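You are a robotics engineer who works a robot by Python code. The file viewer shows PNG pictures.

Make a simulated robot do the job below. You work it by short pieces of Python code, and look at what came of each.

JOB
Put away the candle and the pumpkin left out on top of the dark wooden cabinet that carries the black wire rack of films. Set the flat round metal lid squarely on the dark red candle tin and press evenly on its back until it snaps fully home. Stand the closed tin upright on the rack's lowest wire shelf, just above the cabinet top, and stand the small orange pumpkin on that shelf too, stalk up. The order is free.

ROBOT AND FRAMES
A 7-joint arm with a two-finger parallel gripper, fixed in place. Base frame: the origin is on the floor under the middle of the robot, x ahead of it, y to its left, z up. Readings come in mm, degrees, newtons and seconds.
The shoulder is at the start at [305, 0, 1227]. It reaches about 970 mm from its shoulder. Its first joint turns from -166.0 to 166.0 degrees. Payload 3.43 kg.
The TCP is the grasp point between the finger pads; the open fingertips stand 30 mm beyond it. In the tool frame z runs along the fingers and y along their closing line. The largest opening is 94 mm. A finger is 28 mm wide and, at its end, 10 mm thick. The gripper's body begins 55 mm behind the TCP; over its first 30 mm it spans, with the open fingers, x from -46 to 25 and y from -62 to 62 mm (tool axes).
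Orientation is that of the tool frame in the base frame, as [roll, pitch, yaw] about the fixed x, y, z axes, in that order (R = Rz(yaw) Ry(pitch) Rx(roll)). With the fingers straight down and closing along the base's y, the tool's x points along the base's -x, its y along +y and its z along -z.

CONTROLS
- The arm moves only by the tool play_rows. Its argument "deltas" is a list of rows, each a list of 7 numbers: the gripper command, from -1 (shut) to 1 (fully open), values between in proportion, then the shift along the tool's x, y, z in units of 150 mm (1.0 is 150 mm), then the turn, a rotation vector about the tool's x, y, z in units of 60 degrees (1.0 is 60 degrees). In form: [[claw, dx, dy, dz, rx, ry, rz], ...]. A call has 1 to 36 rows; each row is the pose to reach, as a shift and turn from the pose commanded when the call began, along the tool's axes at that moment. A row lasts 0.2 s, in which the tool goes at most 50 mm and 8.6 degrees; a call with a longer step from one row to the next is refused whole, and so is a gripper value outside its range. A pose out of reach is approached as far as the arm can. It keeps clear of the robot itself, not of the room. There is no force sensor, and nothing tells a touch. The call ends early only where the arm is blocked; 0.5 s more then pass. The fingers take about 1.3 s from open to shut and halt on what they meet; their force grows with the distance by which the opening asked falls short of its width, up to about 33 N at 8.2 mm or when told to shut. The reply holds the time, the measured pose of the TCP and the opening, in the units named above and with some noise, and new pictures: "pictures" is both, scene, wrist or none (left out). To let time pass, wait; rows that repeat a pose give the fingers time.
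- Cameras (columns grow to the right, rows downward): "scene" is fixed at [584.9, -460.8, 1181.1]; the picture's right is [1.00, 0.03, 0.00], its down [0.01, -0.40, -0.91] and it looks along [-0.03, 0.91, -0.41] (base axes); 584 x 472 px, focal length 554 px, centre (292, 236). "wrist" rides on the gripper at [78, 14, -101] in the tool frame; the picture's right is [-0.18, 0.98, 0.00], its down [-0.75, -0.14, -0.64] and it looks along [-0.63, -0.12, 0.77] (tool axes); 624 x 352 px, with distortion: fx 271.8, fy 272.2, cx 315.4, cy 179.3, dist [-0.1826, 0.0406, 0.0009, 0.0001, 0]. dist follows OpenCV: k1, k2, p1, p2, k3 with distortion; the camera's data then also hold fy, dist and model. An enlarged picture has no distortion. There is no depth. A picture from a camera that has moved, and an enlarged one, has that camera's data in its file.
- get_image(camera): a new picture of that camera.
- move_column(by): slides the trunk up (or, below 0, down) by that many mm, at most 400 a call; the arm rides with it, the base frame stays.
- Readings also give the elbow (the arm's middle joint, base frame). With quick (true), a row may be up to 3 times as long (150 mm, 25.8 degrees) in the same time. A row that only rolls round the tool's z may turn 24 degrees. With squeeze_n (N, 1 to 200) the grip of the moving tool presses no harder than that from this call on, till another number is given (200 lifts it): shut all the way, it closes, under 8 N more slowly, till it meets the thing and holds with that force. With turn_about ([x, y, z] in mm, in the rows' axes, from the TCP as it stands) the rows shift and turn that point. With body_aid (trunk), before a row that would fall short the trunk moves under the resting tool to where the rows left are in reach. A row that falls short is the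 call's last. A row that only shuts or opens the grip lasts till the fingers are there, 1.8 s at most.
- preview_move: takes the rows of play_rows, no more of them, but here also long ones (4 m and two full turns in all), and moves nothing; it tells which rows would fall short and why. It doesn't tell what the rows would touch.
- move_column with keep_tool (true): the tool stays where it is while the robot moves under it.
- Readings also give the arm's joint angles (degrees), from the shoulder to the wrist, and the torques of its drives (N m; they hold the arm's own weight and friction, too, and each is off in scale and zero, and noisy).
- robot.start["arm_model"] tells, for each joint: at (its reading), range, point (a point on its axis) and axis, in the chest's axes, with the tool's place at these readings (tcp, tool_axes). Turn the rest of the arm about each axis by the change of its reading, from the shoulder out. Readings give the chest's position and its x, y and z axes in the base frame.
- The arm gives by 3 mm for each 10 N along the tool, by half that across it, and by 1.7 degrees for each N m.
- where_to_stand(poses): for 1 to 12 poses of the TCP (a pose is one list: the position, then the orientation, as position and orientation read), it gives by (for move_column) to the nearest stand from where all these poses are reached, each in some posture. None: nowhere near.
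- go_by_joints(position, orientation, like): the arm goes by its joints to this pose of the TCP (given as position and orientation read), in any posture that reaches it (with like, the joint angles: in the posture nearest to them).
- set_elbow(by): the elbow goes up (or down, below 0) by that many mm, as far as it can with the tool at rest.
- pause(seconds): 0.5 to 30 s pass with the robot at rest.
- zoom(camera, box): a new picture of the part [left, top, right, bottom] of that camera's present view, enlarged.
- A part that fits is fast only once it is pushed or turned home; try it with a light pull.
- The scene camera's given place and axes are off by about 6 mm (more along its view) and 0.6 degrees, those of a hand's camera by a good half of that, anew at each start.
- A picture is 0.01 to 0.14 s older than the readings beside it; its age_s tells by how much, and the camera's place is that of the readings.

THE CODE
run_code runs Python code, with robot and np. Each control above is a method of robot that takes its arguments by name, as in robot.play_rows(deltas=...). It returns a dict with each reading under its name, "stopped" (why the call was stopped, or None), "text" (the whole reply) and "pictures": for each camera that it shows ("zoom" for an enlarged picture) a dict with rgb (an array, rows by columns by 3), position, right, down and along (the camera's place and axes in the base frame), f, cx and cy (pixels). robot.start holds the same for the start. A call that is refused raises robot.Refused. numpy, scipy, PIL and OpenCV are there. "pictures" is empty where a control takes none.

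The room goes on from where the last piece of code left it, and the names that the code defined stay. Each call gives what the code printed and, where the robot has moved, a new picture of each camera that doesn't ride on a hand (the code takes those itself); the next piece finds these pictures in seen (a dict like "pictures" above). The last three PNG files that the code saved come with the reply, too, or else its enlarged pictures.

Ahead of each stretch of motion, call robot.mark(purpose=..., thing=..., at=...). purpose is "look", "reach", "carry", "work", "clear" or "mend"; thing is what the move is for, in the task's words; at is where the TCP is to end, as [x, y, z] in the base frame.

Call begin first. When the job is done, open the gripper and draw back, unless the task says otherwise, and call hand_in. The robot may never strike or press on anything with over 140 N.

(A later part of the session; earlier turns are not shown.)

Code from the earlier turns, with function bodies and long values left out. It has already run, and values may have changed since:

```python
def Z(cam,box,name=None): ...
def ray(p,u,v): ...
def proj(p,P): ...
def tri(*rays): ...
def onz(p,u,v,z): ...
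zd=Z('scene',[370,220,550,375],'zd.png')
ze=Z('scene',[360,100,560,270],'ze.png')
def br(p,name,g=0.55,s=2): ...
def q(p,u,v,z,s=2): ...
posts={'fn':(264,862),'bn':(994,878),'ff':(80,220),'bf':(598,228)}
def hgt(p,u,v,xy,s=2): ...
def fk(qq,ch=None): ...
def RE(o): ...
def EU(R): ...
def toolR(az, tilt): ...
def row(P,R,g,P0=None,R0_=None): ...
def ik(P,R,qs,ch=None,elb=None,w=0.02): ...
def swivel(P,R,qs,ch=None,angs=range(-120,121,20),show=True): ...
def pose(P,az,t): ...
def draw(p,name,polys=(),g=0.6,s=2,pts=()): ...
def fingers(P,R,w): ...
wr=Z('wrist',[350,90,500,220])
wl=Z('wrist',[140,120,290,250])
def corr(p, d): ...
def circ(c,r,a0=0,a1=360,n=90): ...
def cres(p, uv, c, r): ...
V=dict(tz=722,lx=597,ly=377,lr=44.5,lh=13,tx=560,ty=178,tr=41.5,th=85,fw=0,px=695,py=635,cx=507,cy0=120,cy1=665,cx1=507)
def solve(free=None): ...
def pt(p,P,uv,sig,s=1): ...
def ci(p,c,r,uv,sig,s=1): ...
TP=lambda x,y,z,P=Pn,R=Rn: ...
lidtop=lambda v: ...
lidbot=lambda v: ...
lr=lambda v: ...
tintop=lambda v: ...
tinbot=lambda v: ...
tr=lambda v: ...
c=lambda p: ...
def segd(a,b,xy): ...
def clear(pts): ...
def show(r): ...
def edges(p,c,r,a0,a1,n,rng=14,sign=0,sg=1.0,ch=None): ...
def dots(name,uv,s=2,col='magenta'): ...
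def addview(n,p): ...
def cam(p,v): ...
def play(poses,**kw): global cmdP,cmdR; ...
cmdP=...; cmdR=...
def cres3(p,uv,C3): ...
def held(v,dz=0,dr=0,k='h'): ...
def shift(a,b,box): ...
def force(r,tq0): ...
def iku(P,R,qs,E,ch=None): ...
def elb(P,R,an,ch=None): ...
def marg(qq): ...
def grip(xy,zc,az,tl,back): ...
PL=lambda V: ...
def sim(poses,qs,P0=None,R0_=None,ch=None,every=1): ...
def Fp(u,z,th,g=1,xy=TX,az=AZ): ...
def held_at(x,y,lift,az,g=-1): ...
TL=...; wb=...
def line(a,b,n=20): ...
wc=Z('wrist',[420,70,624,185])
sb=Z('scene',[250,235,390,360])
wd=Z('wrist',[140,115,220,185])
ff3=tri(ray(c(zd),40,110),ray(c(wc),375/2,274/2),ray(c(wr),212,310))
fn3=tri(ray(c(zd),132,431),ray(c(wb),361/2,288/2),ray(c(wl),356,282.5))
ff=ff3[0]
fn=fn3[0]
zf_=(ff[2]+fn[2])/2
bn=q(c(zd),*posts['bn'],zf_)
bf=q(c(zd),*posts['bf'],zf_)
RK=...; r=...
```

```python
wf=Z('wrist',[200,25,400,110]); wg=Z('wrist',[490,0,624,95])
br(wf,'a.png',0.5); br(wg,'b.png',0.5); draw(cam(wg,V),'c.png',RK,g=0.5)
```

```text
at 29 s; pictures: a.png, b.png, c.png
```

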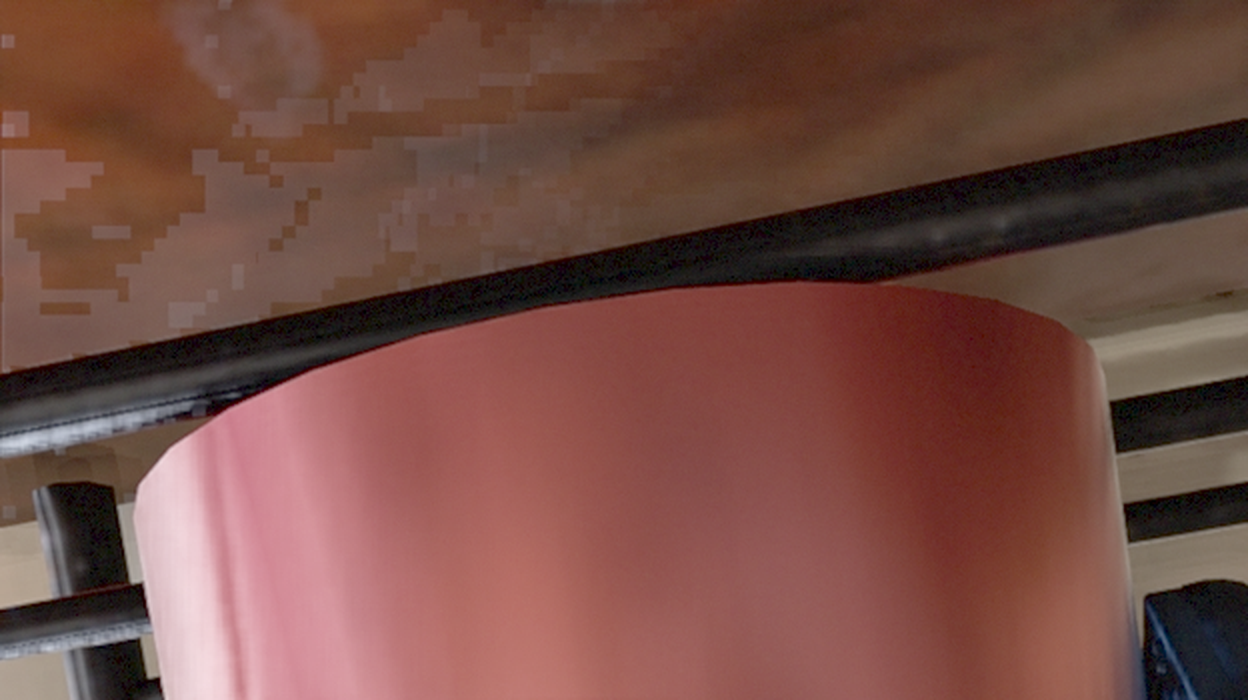

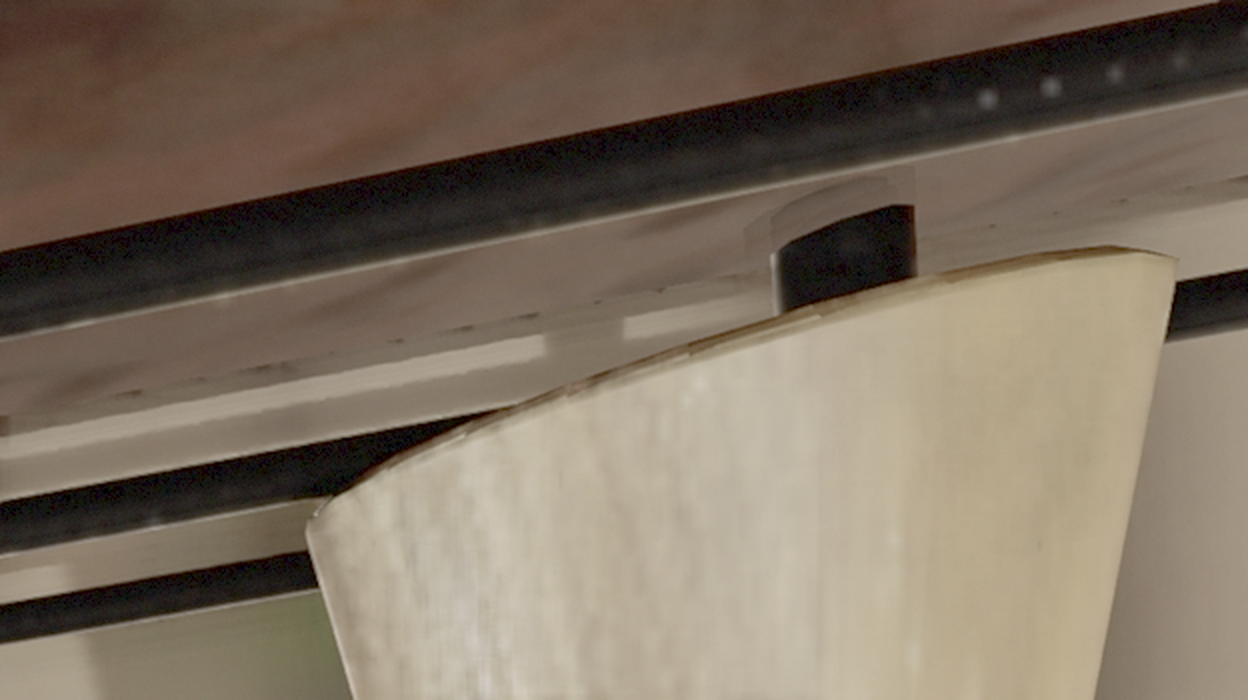

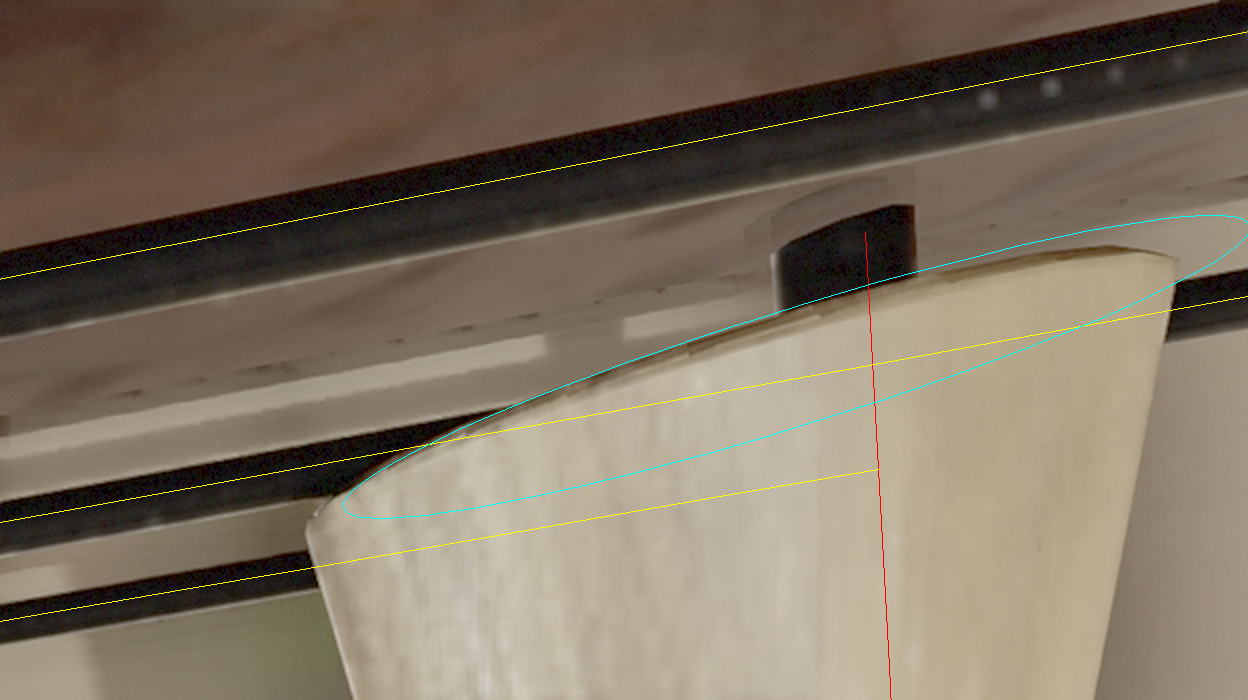

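```python
r=play([held_at(809.5,245,40.5,0),held_at(809.5,245,38.8,0)])
wh=Z('wrist',[200,25,400,110]); sd=Z('scene',[410,230,510,335])
robot.mark(purpose='clear',thing='closed candle tin',at=[700,255,850])
r=play([(cmdP,cmdR,1)])
wi=Z('wrist',[200,25,400,110]); se=Z('scene',[410,230,510,335])
br(wh,'a.png',0.5); br(wi,'b.png',0.5); draw(cam(se,V),'c.png',TL(808.5,245,769.8))
print(shift(sd,se,(200,150,420,230)))
```

```text
cmd [797.2 245.  813.4] meas [798.0, 245.4, 815.2] [-179.9, 54.9, 179.8] w 86.2 elbow [694.5, -52.8, 1123.3] q [12.3, 78.5, -127.1, 110.2, 12.6, -87.2, 124.1] tq [-0.68, 18.66, 7.51, 2.88, -0.67, 0.01, -0.04] ch [307.1, -0.8, 1225.2]
cmd [797.2 245.  813.4] meas [796.7, 244.7, 813.1] [-179.9, 54.9, 179.8] w 94.0 elbow [689.5, -53.9, 1121.9] q [12.4, 78.4, -127.2, 110.0, 12.4, -87.2, 124.1] tq [-0.45, 20.45, 8.44, 3.07, -0.79, -0.56, -0.06] ch [307.2, -0.7, 1225.1]
(-1.25, -0.25, 0.93)
at 31 s; pictures: scene, a.png, b.png, c.png
```

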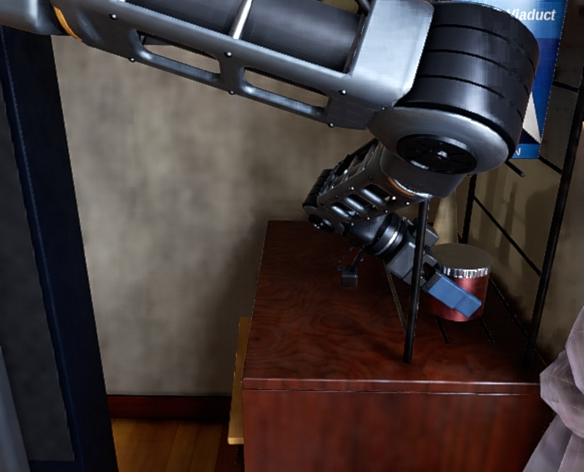

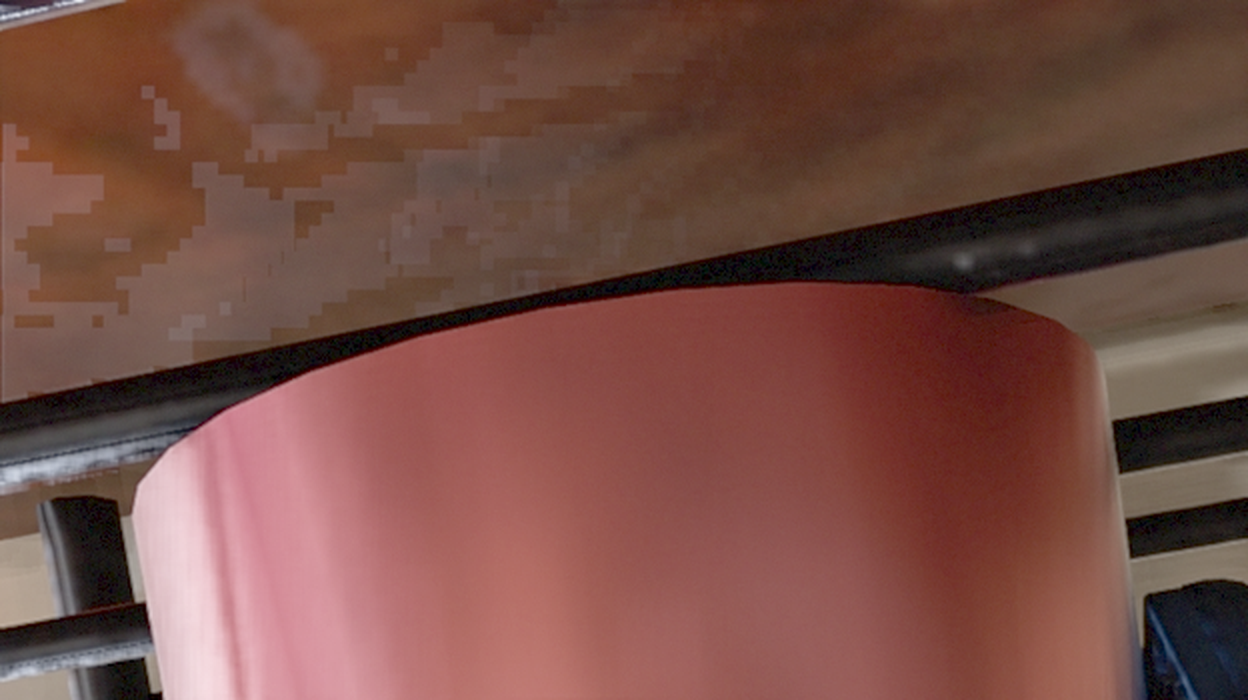

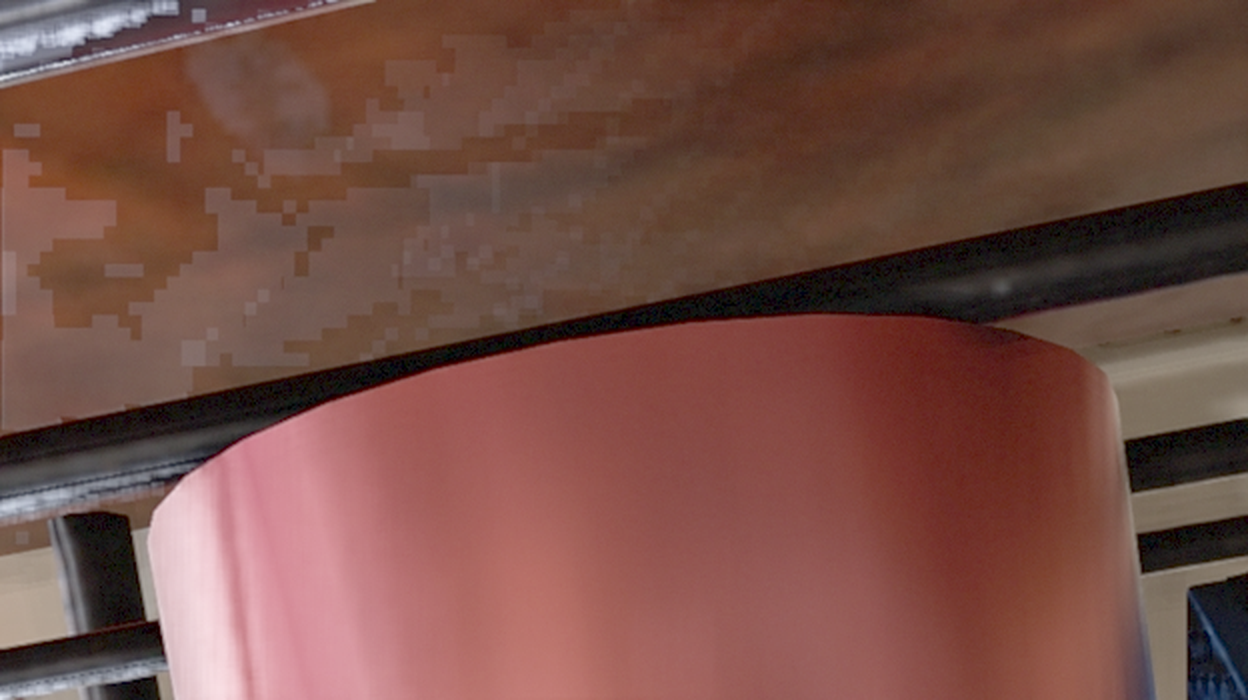

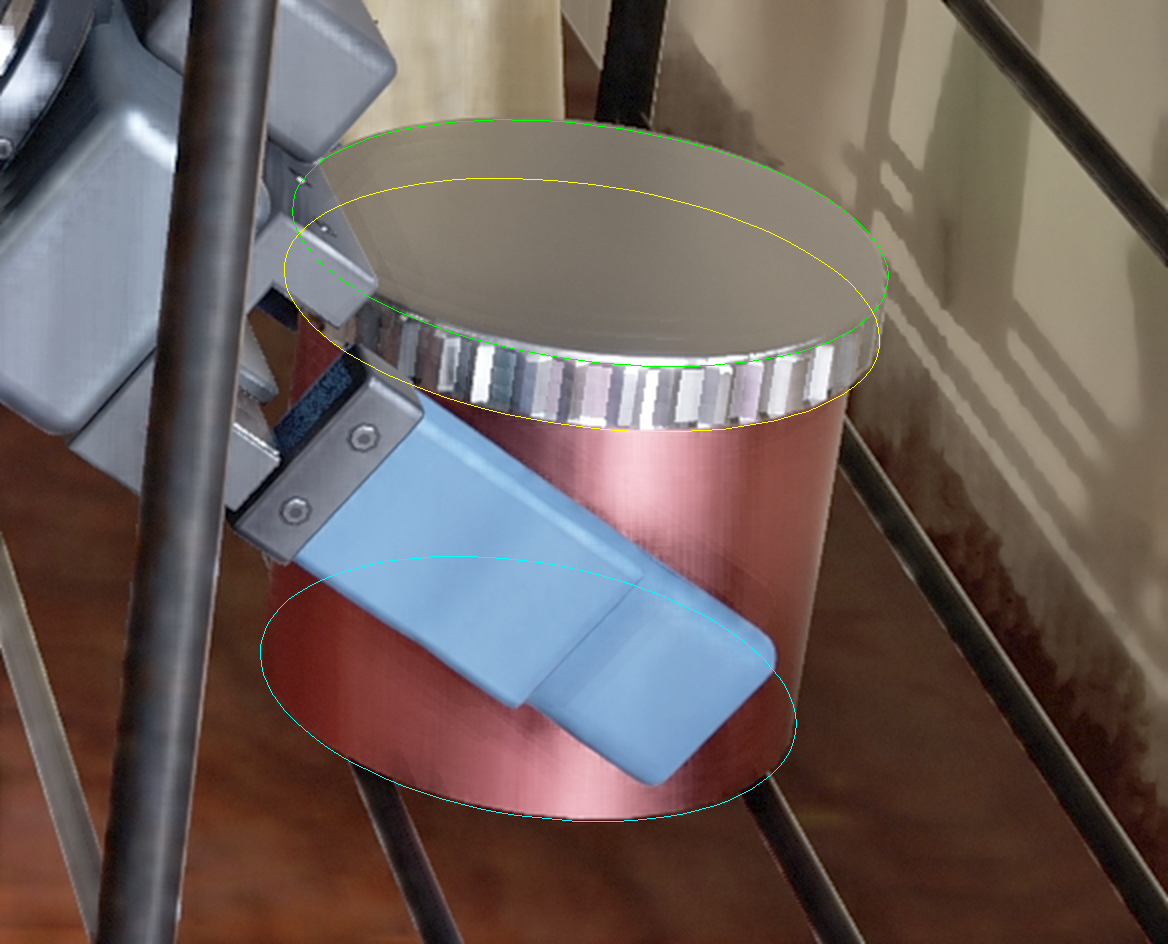

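```python
fn=np.array([729,156,736.]); ff=np.array([729,486,736.])
qn=np.array(r['joint angles'])
def rackd(X):
    dx=np.maximum(729-X[:,0],0); dy=np.maximum(np.maximum(156-X[:,1],X[:,1]-486),0); return np.hypot(dx,dy)-6
def clear(pts):
    a=pts[3]-pts[1]; b=pts[5]-pts[3]; n=np.cross(a,b); n/=np.linalg.norm(n); e1=a/np.linalg.norm(a); e2=np.cross(n,e1)
    an=np.linspace(0,2*np.pi,24); X=np.array([pts[3]+52*(np.cos(t)*e1+np.sin(t)*e2)+s*n for t in an for s in (-65,65)])
    return rackd(X).min(), rackd(line(pts[3],pts[5])).min()-48
PC=np.array([700,643,753.]); PAZ=35; PT_=45
def pg(c3,az,tl,back=19,g=1,up=0):
    R=toolR(az,tl); return (np.array(c3,float)-R[:,2]*back-R[:,0]*up,R,g)
Rt=cmdR
def T(x,y,z,az,tl,g=1): return (np.array([x,y,z],float),toolR(az,tl),g)
PRE=pg(PC,PAZ,PT_,back=19+70); print(PRE[0])
Dp=[T(786,245,819,0,55),T(760,245,832,0,55),T(726,247,843,0,54),T(694,258,848,2,53),T(668,285,849,5,52),T(652,325,848,9,51),T(644,371,846,14,50),T(640,418,843,19,49),T(638,465,839,24,48),T(637,511,834,28,47),T(638,553,829,32,46),T(642,588,823,34.5,45),PRE]
qe=sim(Dp,qn)
print(robot.preview_move(deltas=[row(*a) for a in Dp+[pg(PC,PAZ,PT_,back=54),pg(PC,PAZ,PT_)]])['text'])
```

```text
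[648.4 606.9 815.9]
0 [786. 245. 819.] step 13 0.0 q [  12.   78. -127.  112.   12.  -89.  125.] m 20 e 0.0 E [ 693.  -53. 1123.] [126.  32.]
1 [760. 245. 832.] step 29 0.0 q [  12.   78. -127.  116.   13.  -93.  125.] m 20 e 0.0 E [ 693.  -52. 1124.] [125.  47.]
2 [726. 247. 843.] step 36 1.0 q [  12.   78. -126.  121.   14.  -98.  126.] m 17 e 0.0 E [ 693.  -48. 1120.] [121.  63.]
3 [694. 258. 848.] step 34 2.2 q [  10.   77. -126.  125.   14. -102.  127.] m 13 e 0.0 E [ 693.  -35. 1114.] [108.  72.]
4 [668. 285. 849.] step 37 3.2 q [   6.   76. -125.  125.   15. -103.  126.] m 12 e 0.0 E [ 692.   -8. 1106.] [82. 68.]
5 [652. 325. 848.] step 43 4.1 q [   1.   75. -123.  123.   16. -102.  124.] m 13 e 0.0 E [ 689.   25. 1102.] [51. 54.]
6 [644. 371. 846.] step 47 5.1 q [  -4.   75. -120.  119.   17.  -98.  121.] m 17 e 0.0 E [ 686.   58. 1103.] [22. 38.]
7 [640. 418. 843.] step 47 5.1 q [  -8.   75. -118.  114.   19.  -93.  117.] m 22 e 0.0 E [ 681.   89. 1105.] [ 0. 24.]
8 [638. 465. 839.] step 47 5.1 q [ -13.   75. -116.  108.   20.  -87.  113.] m 28 e 0.0 E [ 673.  118. 1108.] [-6. 13.]
9 [637. 511. 834.] step 46 4.1 q [ -17.   75. -114.  101.   22.  -81.  109.] m 33 e 0.0 E [ 663.  148. 1109.] [ 2. 13.]
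10 [638. 553. 829.] step 42 4.1 q [ -21.   75. -113.   93.   25.  -75.  105.] m 34 e 0.0 E [ 651.  174. 1110.] [15. 24.]
11 [642. 588. 823.] step 36 2.7 q [ -25.   75. -112.   86.   27.  -70.  101.] m 35 e 0.0 E [ 638.  197. 1110.] [29. 37.]
12 [648.4 606.9 815.9] step 21 0.5 q [ -28.   74. -111.   81.   28.  -67.   99.] m 36 e 0.0 E [ 629.  210. 1106.] [39. 46.]
every row is in reach
at 31 s; pictures: scene
```

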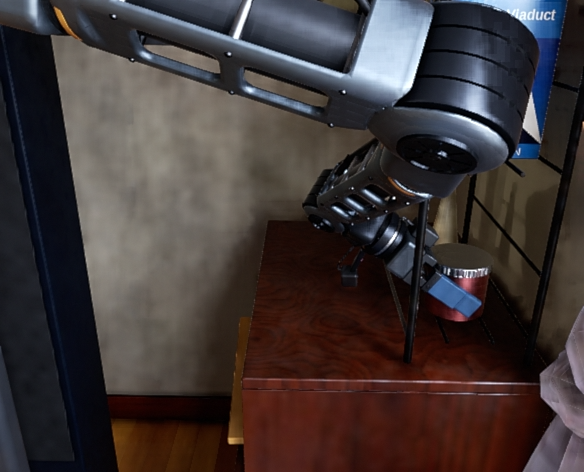

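```python
Dq=[T(786,245,819,0,55),T(760,245,832,0,55),T(726,246,843,0,54),T(690,250,850,1,53),T(665,258,853,3,52)]
qa=sim(Dq,qn,every=4)
for an in (115,130,145,160):
    qb=iku(PRE[0],PRE[1],qe,elb(PRE[0],PRE[1],an)); print(an,qb,'m',round(marg(qb)),fk(qb)[2][3])
    out=[]
    for t in np.linspace(0,1,9):
        p,rr,pts=fk(qa+(qb-qa)*t); tip=p+30*rr[:,2]
        print('   ',round(t,2),'tip',tip.round(),'tilt',round(np.degrees(np.arccos(-rr[2,2]))),'E',pts[3].round(),np.array(clear(pts)).round())
```

```text
0 [786. 245. 819.] step 13 0.0 q [  12.   78. -127.  112.   12.  -89.  125.] m 20 e 0.0 E [ 693.  -53. 1123.] [126.  32.]
4 [665. 258. 853.] step 26 2.2 q [   9.   76. -126.  128.   14. -105.  127.] m 10 e 0.0 E [ 691.  -28. 1108.] [102.  81.]
115 [-24.4  55.2 -87.   80.9  11.5 -74.2  77.6] m 41 [ 592.   172.1 1000. ]
    0.0 tip [689. 259. 835.] tilt 52 E [ 691.  -28. 1108.] [102.  81.]
    0.12 tip [694. 318. 831.] tilt 52 E [ 687.    2. 1094.] [75. 61.]
    0.25 tip [696. 375. 830.] tilt 51 E [ 681.   31. 1079.] [50. 48.]
    0.38 tip [695. 427. 829.] tilt 50 E [ 671.   59. 1065.] [29. 40.]
    0.5 tip [692. 476. 828.] tilt 50 E [ 659.   86. 1052.] [16. 37.]
    0.62 tip [687. 520. 825.] tilt 49 E [ 645.  110. 1038.] [13. 40.]
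    0.75 tip [682. 558. 819.] tilt 48 E [ 629.  133. 1025.] [20. 48.]
    0.88 tip [674. 591. 809.] tilt 46 E [ 611.  154. 1013.] [35. 64.]
    1.0 tip [666. 619. 795.] tilt 45 E [ 592.  172. 1000.] [52. 83.]
130 [-26.4  46.2 -73.9  80.9   3.3 -75.5  67.1] m 40 [556.3 165.5 957. ]
    0.0 tip [689. 259. 835.] tilt 52 E [ 691.  -28. 1108.] [102.  81.]
    0.12 tip [690. 330. 837.] tilt 52 E [ 685.    4. 1087.] [74. 62.]
    0.25 tip [689. 394. 842.] tilt 52 E [ 675.   35. 1067.] [49. 50.]
    0.38 tip [686. 452. 847.] tilt 51 E [ 662.   64. 1047.] [31. 45.]
    0.5 tip [683. 501. 850.] tilt 51 E [ 645.   91. 1027.] [24. 48.]
    0.62 tip [679. 543. 848.] tilt 50 E [ 626.  114. 1009.] [27. 57.]
    0.75 tip [676. 576. 839.] tilt 49 E [604. 135. 991.] [40. 72.]
    0.88 tip [672. 602. 822.] tilt 47 E [581. 152. 974.] [61. 94.]
    1.0 tip [666. 619. 795.] tilt 45 E [556. 165. 957.] [ 84. 119.]
145 [-32.   37.8 -57.8  80.9  -5.  -75.3  56.5] m 40 [511.7 167.  922.6]
    0.0 tip [689. 259. 835.] tilt 52 E [ 691.  -28. 1108.] [102.  81.]
    0.12 tip [686. 346. 846.] tilt 52 E [ 683.   10. 1081.] [70. 61.]
    0.25 tip [680. 422. 861.] tilt 53 E [ 669.   45. 1055.] [44. 51.]
    0.38 tip [675. 485. 875.] tilt 53 E [ 650.   77. 1031.] [29. 50.]
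    0.5 tip [671. 535. 884.] tilt 53 E [ 628.  105. 1007.] [29. 59.]
    0.62 tip [670. 574. 883.] tilt 52 E [602. 129. 984.] [43. 76.]
    0.75 tip [670. 600. 868.] tilt 51 E [573. 147. 963.] [ 67. 102.]
    0.88 tip [669. 615. 839.] tilt 48 E [543. 160. 942.] [ 97. 132.]
    1.0 tip [666. 619. 795.] tilt 45 E [512. 167. 923.] [129. 147.]
160 [-43.   31.  -36.8  80.9 -13.2 -73.7  46.1] m 41 [461.5 176.5 899. ]
    0.0 tip [689. 259. 835.] tilt 52 E [ 691.  -28. 1108.] [102.  81.]
    0.12 tip [679. 369. 859.] tilt 53 E [ 681.   20. 1077.] [62. 58.]
    0.25 tip [667. 459. 891.] tilt 55 E [ 662.   63. 1048.] [33. 49.]
    0.38 tip [658. 528. 920.] tilt 56 E [ 637.  101. 1020.] [24. 52.]
    0.5 tip [654. 579. 937.] tilt 57 E [607. 133. 993.] [38. 70.]
    0.62 tip [657. 612. 936.] tilt 56 E [573. 156. 968.] [ 67. 102.]
    0.75 tip [663. 630. 912.] tilt 54 E [536. 172. 944.] [103. 139.]
    0.88 tip [667. 633. 864.] tilt 50 E [499. 178. 921.] [142. 154.]
    1.0 tip [666. 619. 795.] tilt 45 E [461. 176. 899.] [182. 149.]
at 31 s; pictures: none, as the robot has not moved
```

```python
Dq=[T(786,245,819,0,55),T(760,245,832,0,55),T(726,245,843,0,54),T(690,247,850,0,53)]
qa=sim(Dq,qn,every=4)
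def handpts(p,R,w=94):
    X=[(x,y,z) for x in (-14,14) for y in (-w/2-10,w/2+10) for z in (30,0)]+[(x,y,z) for x in (-46,25) for y in (-62,62) for z in (-55,-85)]+[(101,30,-110),(101,0,-90)]
    return p+np.array(X)@R.T
MID=T(625,345,850,10,50)
for an in (130,140):
    qb=iku(MID[0],MID[1],qa,elb(MID[0],MID[1],an)); print(an,qb,'m',round(marg(qb)),fk(qb)[2][3])
    for t in np.linspace(0,1,7):
        p,rr,pts=fk(qa+(qb-qa)*t); Hh=handpts(p,rr)
        print('   ',round(t,2),'tcp',p.round(),'hand rack %.0f minz %.0f'%(rackd(Hh).min(),Hh[:,2].min()),'tilt',round(np.degrees(np.arccos(-rr[2,2]))),'E',pts[3].round(),np.array(clear(pts)).round())
    if an==130: qmid=qb
Dr=[T(624,375,848,13,50),T(623,420,845,18,49),T(624,466,840,23,48),T(626,512,834,28,47),T(631,555,827,32,46),T(640,590,820,34.5,45),PRE]
qe=sim(Dr,qmid,MID[0],MID[1])
print([round(rackd(handpts(a[0],a[1])).min()) for a in Dr])
Ein=[pg(PC,PAZ,PT_,back=b) for b in (54,30,19)]
qg=sim(Ein,qe,PRE[0],PRE[1])
def ph(x,y,z,az,g=-1): return pg((x,y,z),az,PT_,g=g)
Ret=[ph(699,642,762,35),ph(688,628,785,33),ph(668,597,805,29),ph(655,555,817,24),ph(650,508,822,18),ph(652,461,824,12),ph(662,416,824,7),ph(685,381,822,3),ph(718,366,818,0),ph(745,363,810,0),ph(756,363,802,0),ph(757,363,797,0)]
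qs_=sim(Ret,qg,Ein[-1][0],Ein[-1][1])
print([round(np.linalg.norm(handpts(a[0],a[1],75)[:,:2]-ff[:2],axis=1).min()) for a in Ret])
```

```text
0 [786. 245. 819.] step 13 0.0 q [  12.   78. -127.  112.   12.  -89.  125.] m 20 e 0.0 E [ 693.  -53. 1123.] [126.  32.]
3 [690. 247. 850.] step 37 1.0 q [  11.   77. -126.  126.   14. -104.  128.] m 11 e 0.0 E [ 691.  -41. 1112.] [114.  77.]
130 [  13.4   40.9 -105.4  122.7  -11.3 -106.8   84. ] m 8 [563.3 -23.1 916.6]
    0.0 tcp [690. 247. 850.] hand rack 1 minz 821 tilt 53 E [ 691.  -41. 1112.] [114.  77.]
    0.17 tcp [673. 273. 845.] hand rack 14 minz 815 tilt 52 E [ 678.  -40. 1074.] [117.  85.]
    0.33 tcp [658. 295. 844.] hand rack 26 minz 813 tilt 51 E [ 661.  -38. 1038.] [121.  95.]
    0.5 tcp [646. 314. 845.] hand rack 37 minz 813 tilt 51 E [ 641.  -36. 1004.] [127. 107.]
    0.67 tcp [637. 329. 846.] hand rack 45 minz 815 tilt 51 E [618. -33. 972.] [135. 121.]
    0.83 tcp [630. 339. 849.] hand rack 52 minz 818 tilt 50 E [592. -28. 943.] [145. 136.]
    1.0 tcp [625. 345. 850.] hand rack 57 minz 820 tilt 50 E [563. -23. 917.] [158. 153.]
140 [  16.7   32.8 -102.5  122.7  -17.7 -104.5   74.8] m 10 [519.1 -24.8 884.8]
    0.0 tcp [690. 247. 850.] hand rack 1 minz 821 tilt 53 E [ 691.  -41. 1112.] [114.  77.]
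    0.17 tcp [670. 276. 843.] hand rack 17 minz 812 tilt 51 E [ 674.  -43. 1066.] [121.  88.]
    0.33 tcp [653. 301. 841.] hand rack 31 minz 809 tilt 51 E [ 652.  -43. 1022.] [129. 103.]
    0.5 tcp [641. 321. 842.] hand rack 41 minz 810 tilt 51 E [624. -41. 982.] [139. 119.]
    0.67 tcp [633. 335. 845.] hand rack 49 minz 813 tilt 51 E [593. -38. 945.] [153. 137.]
    0.83 tcp [628. 343. 848.] hand rack 53 minz 817 tilt 50 E [558. -32. 913.] [169. 158.]
    1.0 tcp [625. 345. 850.] hand rack 57 minz 820 tilt 50 E [519. -25. 885.] [190. 179.]
0 [624. 375. 848.] step 30 3.0 q [   9.   41. -102.  119.  -10. -104.   83.] m 11 e 0.0 E [567.  -1. 919.] [139. 144.]
1 [623. 420. 845.] step 45 5.1 q [   2.   42.  -97.  114.   -7. -100.   82.] m 15 e 0.0 E [574.  31. 926.] [112. 130.]
2 [624. 466. 840.] step 46 5.1 q [ -5.  44. -93. 108.  -3. -95.  80.] m 20 e 0.0 E [580.  63. 937.] [ 88. 115.]
3 [626. 512. 834.] step 46 5.1 q [-11.  46. -90. 101.   1. -89.  78.] m 26 e 0.0 E [584.  95. 950.] [ 69. 102.]
4 [631. 555. 827.] step 44 4.1 q [-17.  49. -86.  93.   4. -83.  76.] m 32 e 0.0 E [585. 126. 964.] [59. 93.]
5 [640. 590. 820.] step 37 2.7 q [-22.  51. -84.  86.   8. -78.  74.] m 37 e 0.0 E [583. 154. 978.] [59. 92.]
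6 [648.4 606.9 815.9] step 19 0.5 q [-25.  52. -83.  81.   9. -75.  74.] m 40 e 0.0 E [581. 169. 985.] [61. 94.]
[55, 52, 48, 42, 50, 71, 77]
0 [668.7 621.1 791.2] step 35 0.0 q [-28.  52. -82.  73.   9. -69.  74.] m 46 e 0.0 E [574. 183. 987.] [ 68. 101.]
1 [682.6 630.8 774.2] step 24 0.0 q [-30.  53. -81.  66.  10. -64.  74.] m 51 e 0.0 E [568. 196. 990.] [ 75. 107.]
2 [689.  635.3 766.4] step 11 0.0 q [-31.  53. -81.  63.  10. -62.  74.] m 53 e 0.0 E [564. 202. 992.] [ 79. 106.]
0 [688.  634.3 775.4] step 9 0.0 q [-31.  53. -81.  65.  10. -63.  74.] m 52 e 0.0 E [568. 199. 993.] [ 75. 106.]
1 [676.7 620.7 798.4] step 29 2.0 q [-28.  53. -81.  72.   9. -70.  75.] m 45 e 0.0 E [576. 186. 991.] [67. 99.]
2 [656.2 590.5 818.4] step 42 4.0 q [-24.  51. -82.  82.   7. -80.  78.] m 35 e 0.0 E [580. 165. 981.] [62. 95.]
3 [642.7 549.5 830.4] step 45 5.0 q [-20.  49. -84.  91.   4. -88.  81.] m 27 e 0.0 E [582. 139. 967.] [61. 94.]
4 [637.2 503.8 835.4] step 46 6.0 q [-14.  46. -86.  98.   1. -96.  83.] m 19 e 0.0 E [579. 110. 951.] [ 68. 102.]
5 [638.9 458.2 837.4] step 46 6.0 q [  -9.   44.  -88.  104.   -1. -102.   85.] m 13 e 0.0 E [576.  80. 938.] [ 83. 112.]
6 [648.7 414.4 837.4] step 45 5.0 q [  -2.   42.  -91.  109.   -3. -105.   86.] m 10 e 0.0 E [573.  48. 928.] [103. 120.]
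7 [671.6 380.3 835.4] step 41 4.0 q [   4.   41.  -93.  110.   -4. -106.   86.] m 9 e 0.0 E [573.  21. 925.] [122. 118.]
8 [704.6 366.  831.4] step 36 3.0 q [   6.   42.  -91.  108.   -3. -104.   86.] m 11 e 0.0 E [577.  10. 928.] [128. 105.]
9 [731.6 363.  823.4] step 28 0.0 q [   7.   43.  -91.  105.   -2. -100.   85.] m 15 e 0.0 E [582.   6. 933.] [130.  88.]
10 [742.6 363.  815.4] step 14 0.0 q [  7.  43. -91. 103.  -2. -98.  85.] m 17 e 0.0 E [583.   5. 934.] [130.  77.]
11 [743.6 363.  810.4] step 5 0.0 q [  7.  43. -91. 102.  -2. -97.  85.] m 18 e 0.0 E [582.   5. 932.] [130.  76.]
[83, 79, 67, 51, 51, 74, 59, 64, 66, 61, 61, 62]
at 31 s; pictures: none, as the robot has not moved
```

```python
Dq=[T(786,245,819,0,55),T(760,245,832,0,55),T(722,245,843,0,54),T(680,248,850,0,53)]
robot.mark(purpose='clear',thing='closed candle tin',at=[680,248,850])
r=play(Dq)
qb=iku(MID[0],MID[1],qmid,elb(MID[0],MID[1],133))
if r['stopped'] is None:
    robot.mark(purpose='reach',thing='small orange pumpkin',at=[689,635,766])
    r=robot.go_by_joints(position=[float(x) for x in MID[0]],orientation=[float(x) for x in EU(MID[1])],like=[float(x) for x in qb]); show(r)
    cmdP=MID[0].copy(); cmdR=MID[1]
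    wm=robot.get_image(camera='wrist')['pictures']['wrist']; wm1=Z('wrist',[200,60,440,240])
    sm=Z('scene',[400,200,540,350])
    qq=np.array(r['joint angles']); mins=[]
    for P,R,g in Dr:
        qq,e,pts=ik(P,R,qq); mins.append(min(clear(pts)))
    print(np.round(mins))
    if min(mins)>40 and r['stopped'] is None:
        r=play(Dr)
        wp=robot.get_image(camera='wrist')['pictures']['wrist']; wp1=Z('wrist',[220,60,420,200]); sp=Z('scene',[300,160,400,250])
        draw(cam(wm,V),'a.png',RK+TL(808.5,245,769.8)); draw(cam(wp1,V),'b.png',PL(V)); draw(cam(sm,V),'c.png',TL(808.5,245,769.8))
```

```text
cmd [680. 248. 850.] meas [681.7, 246.4, 851.5] [179.9, 53.1, 179.9] w 94.0 elbow [693.6, -36.8, 1109.8] q [10.2, 76.5, -126.5, 127.0, 14.2, -105.3, 128.5] tq [-0.51, 17.21, 7.58, 4.39, -0.74, -0.55, -0.08] ch [306.9, 0.9, 1226.3]
time_s: 34.4
position: [625.4, 345.2, 851.0]
orientation: [179.6, 49.7, -170.0]
gripper_width: 94.0
joint angles: [15.7, 36.1, -103.4, 123.4, -15.0, -105.7, 78.1]
joint torques: [0.19, 10.52, 5.78, 7.39, -1.01, 0.36, -0.02]
elbow: [534.5, -26.3, 895.9]
trunk travel left (down, up): [-342.0, 148.0]
chest position: [307.0, 0.7, 1225.5]
 stopped: None
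[158. 130. 104.  84.  71.  68.  69.]
cmd [648.4 606.9 815.9] meas [648.4, 607.6, 815.3] [-179.8, 45.0, -145.2] w 94.0 elbow [565.6, 167.5, 969.5] q [-25.6, 48.6, -77.5, 81.3, 5.1, -76.1, 70.2] tq [0.21, 20.71, 7.14, 6.91, -0.78, 0.43, -0.09] ch [307.3, 1.5, 1226.2]
at 36 s; pictures: scene, a.png, b.png, c.png
```

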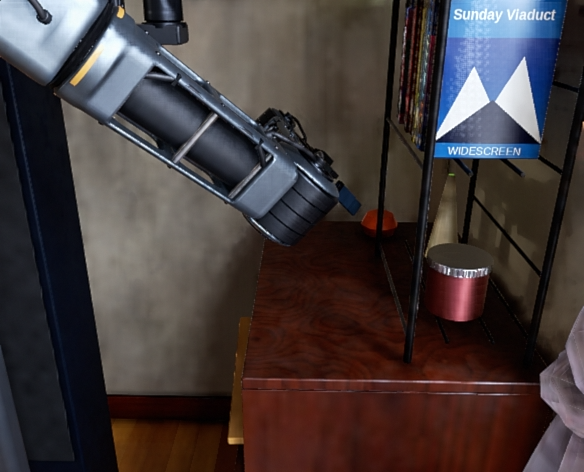

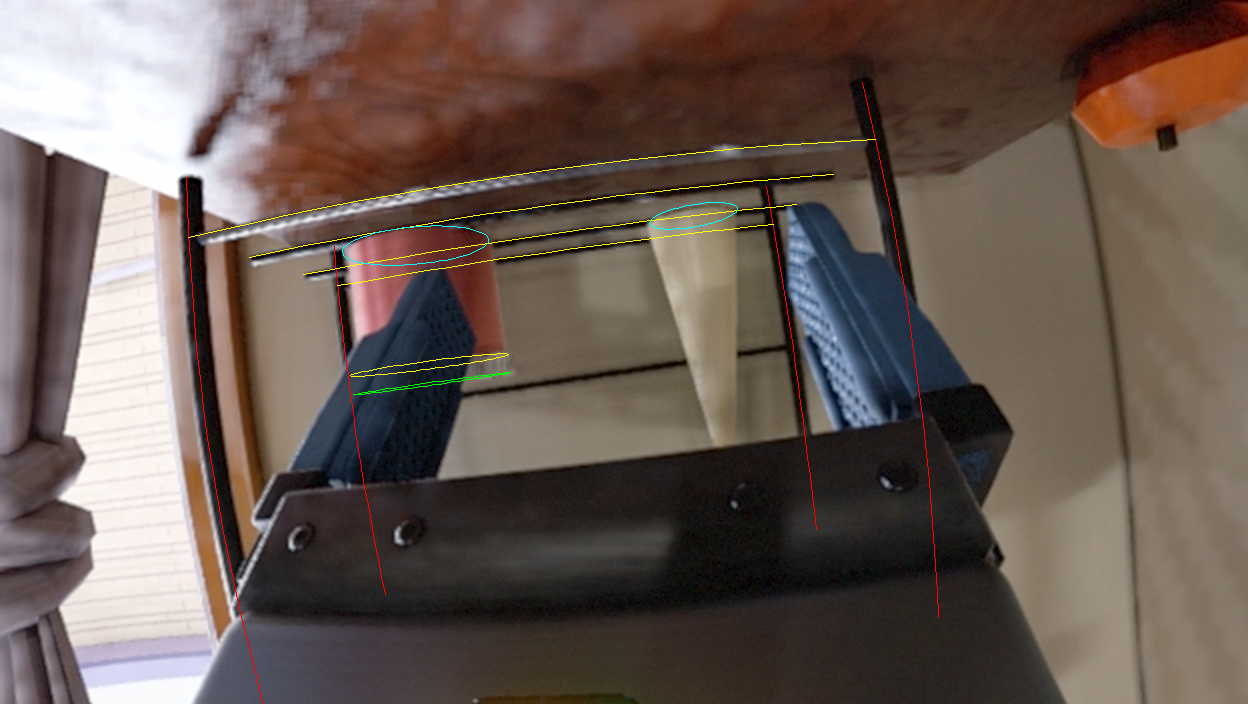

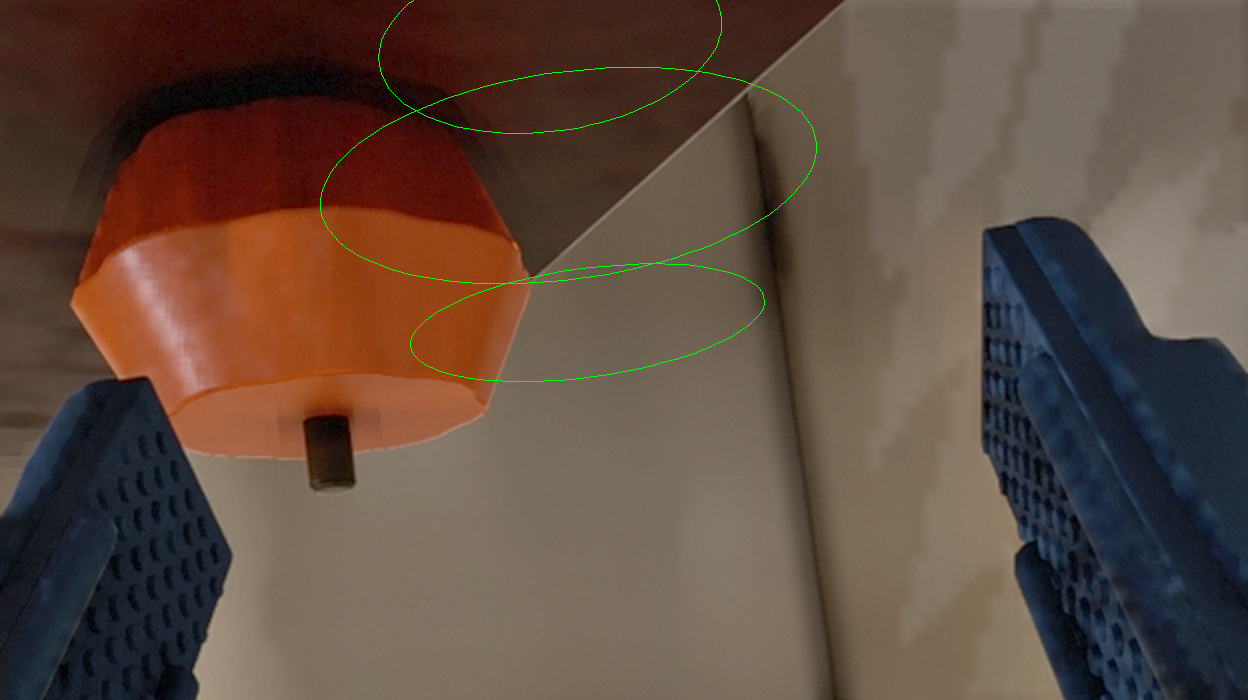

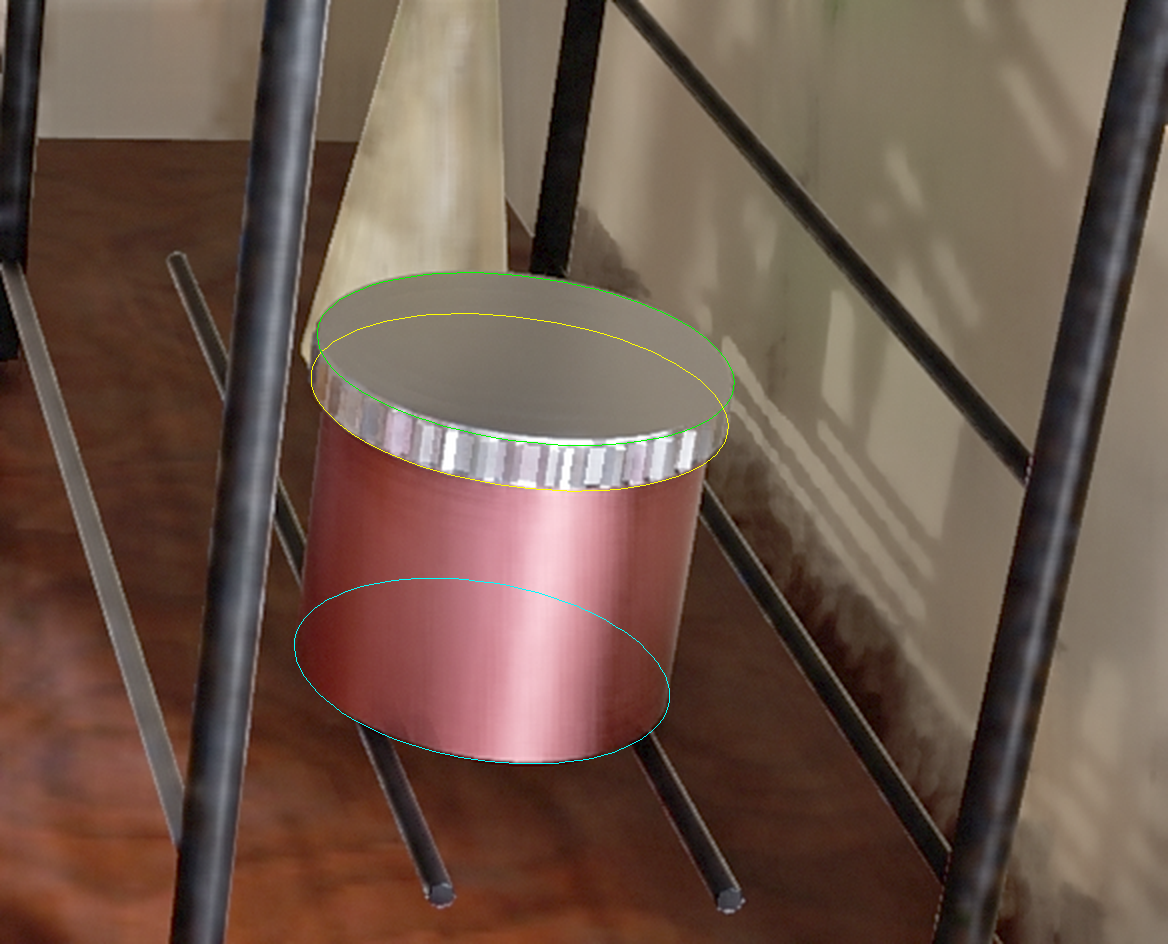

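```python
Vold=dict(V)
draw(cam(wm,V),'a.png',PL(V))
sp2=Z('scene',[340,190,420,255]); wp2=Z('wrist',[205,65,325,175])
draw(cam(sp2,V),'b.png',PL(V)); br(wp2,'c.png',0.55)
print(tri(ray(c(wp1),332/2,489/2),ray(c(seen['scene']),379,205)))
```

```text
(array([743.5, 613.9, 789.6]), [1.159505834466537, 1.1595058344665294])
at 36 s; pictures: a.png, b.png, c.png
```

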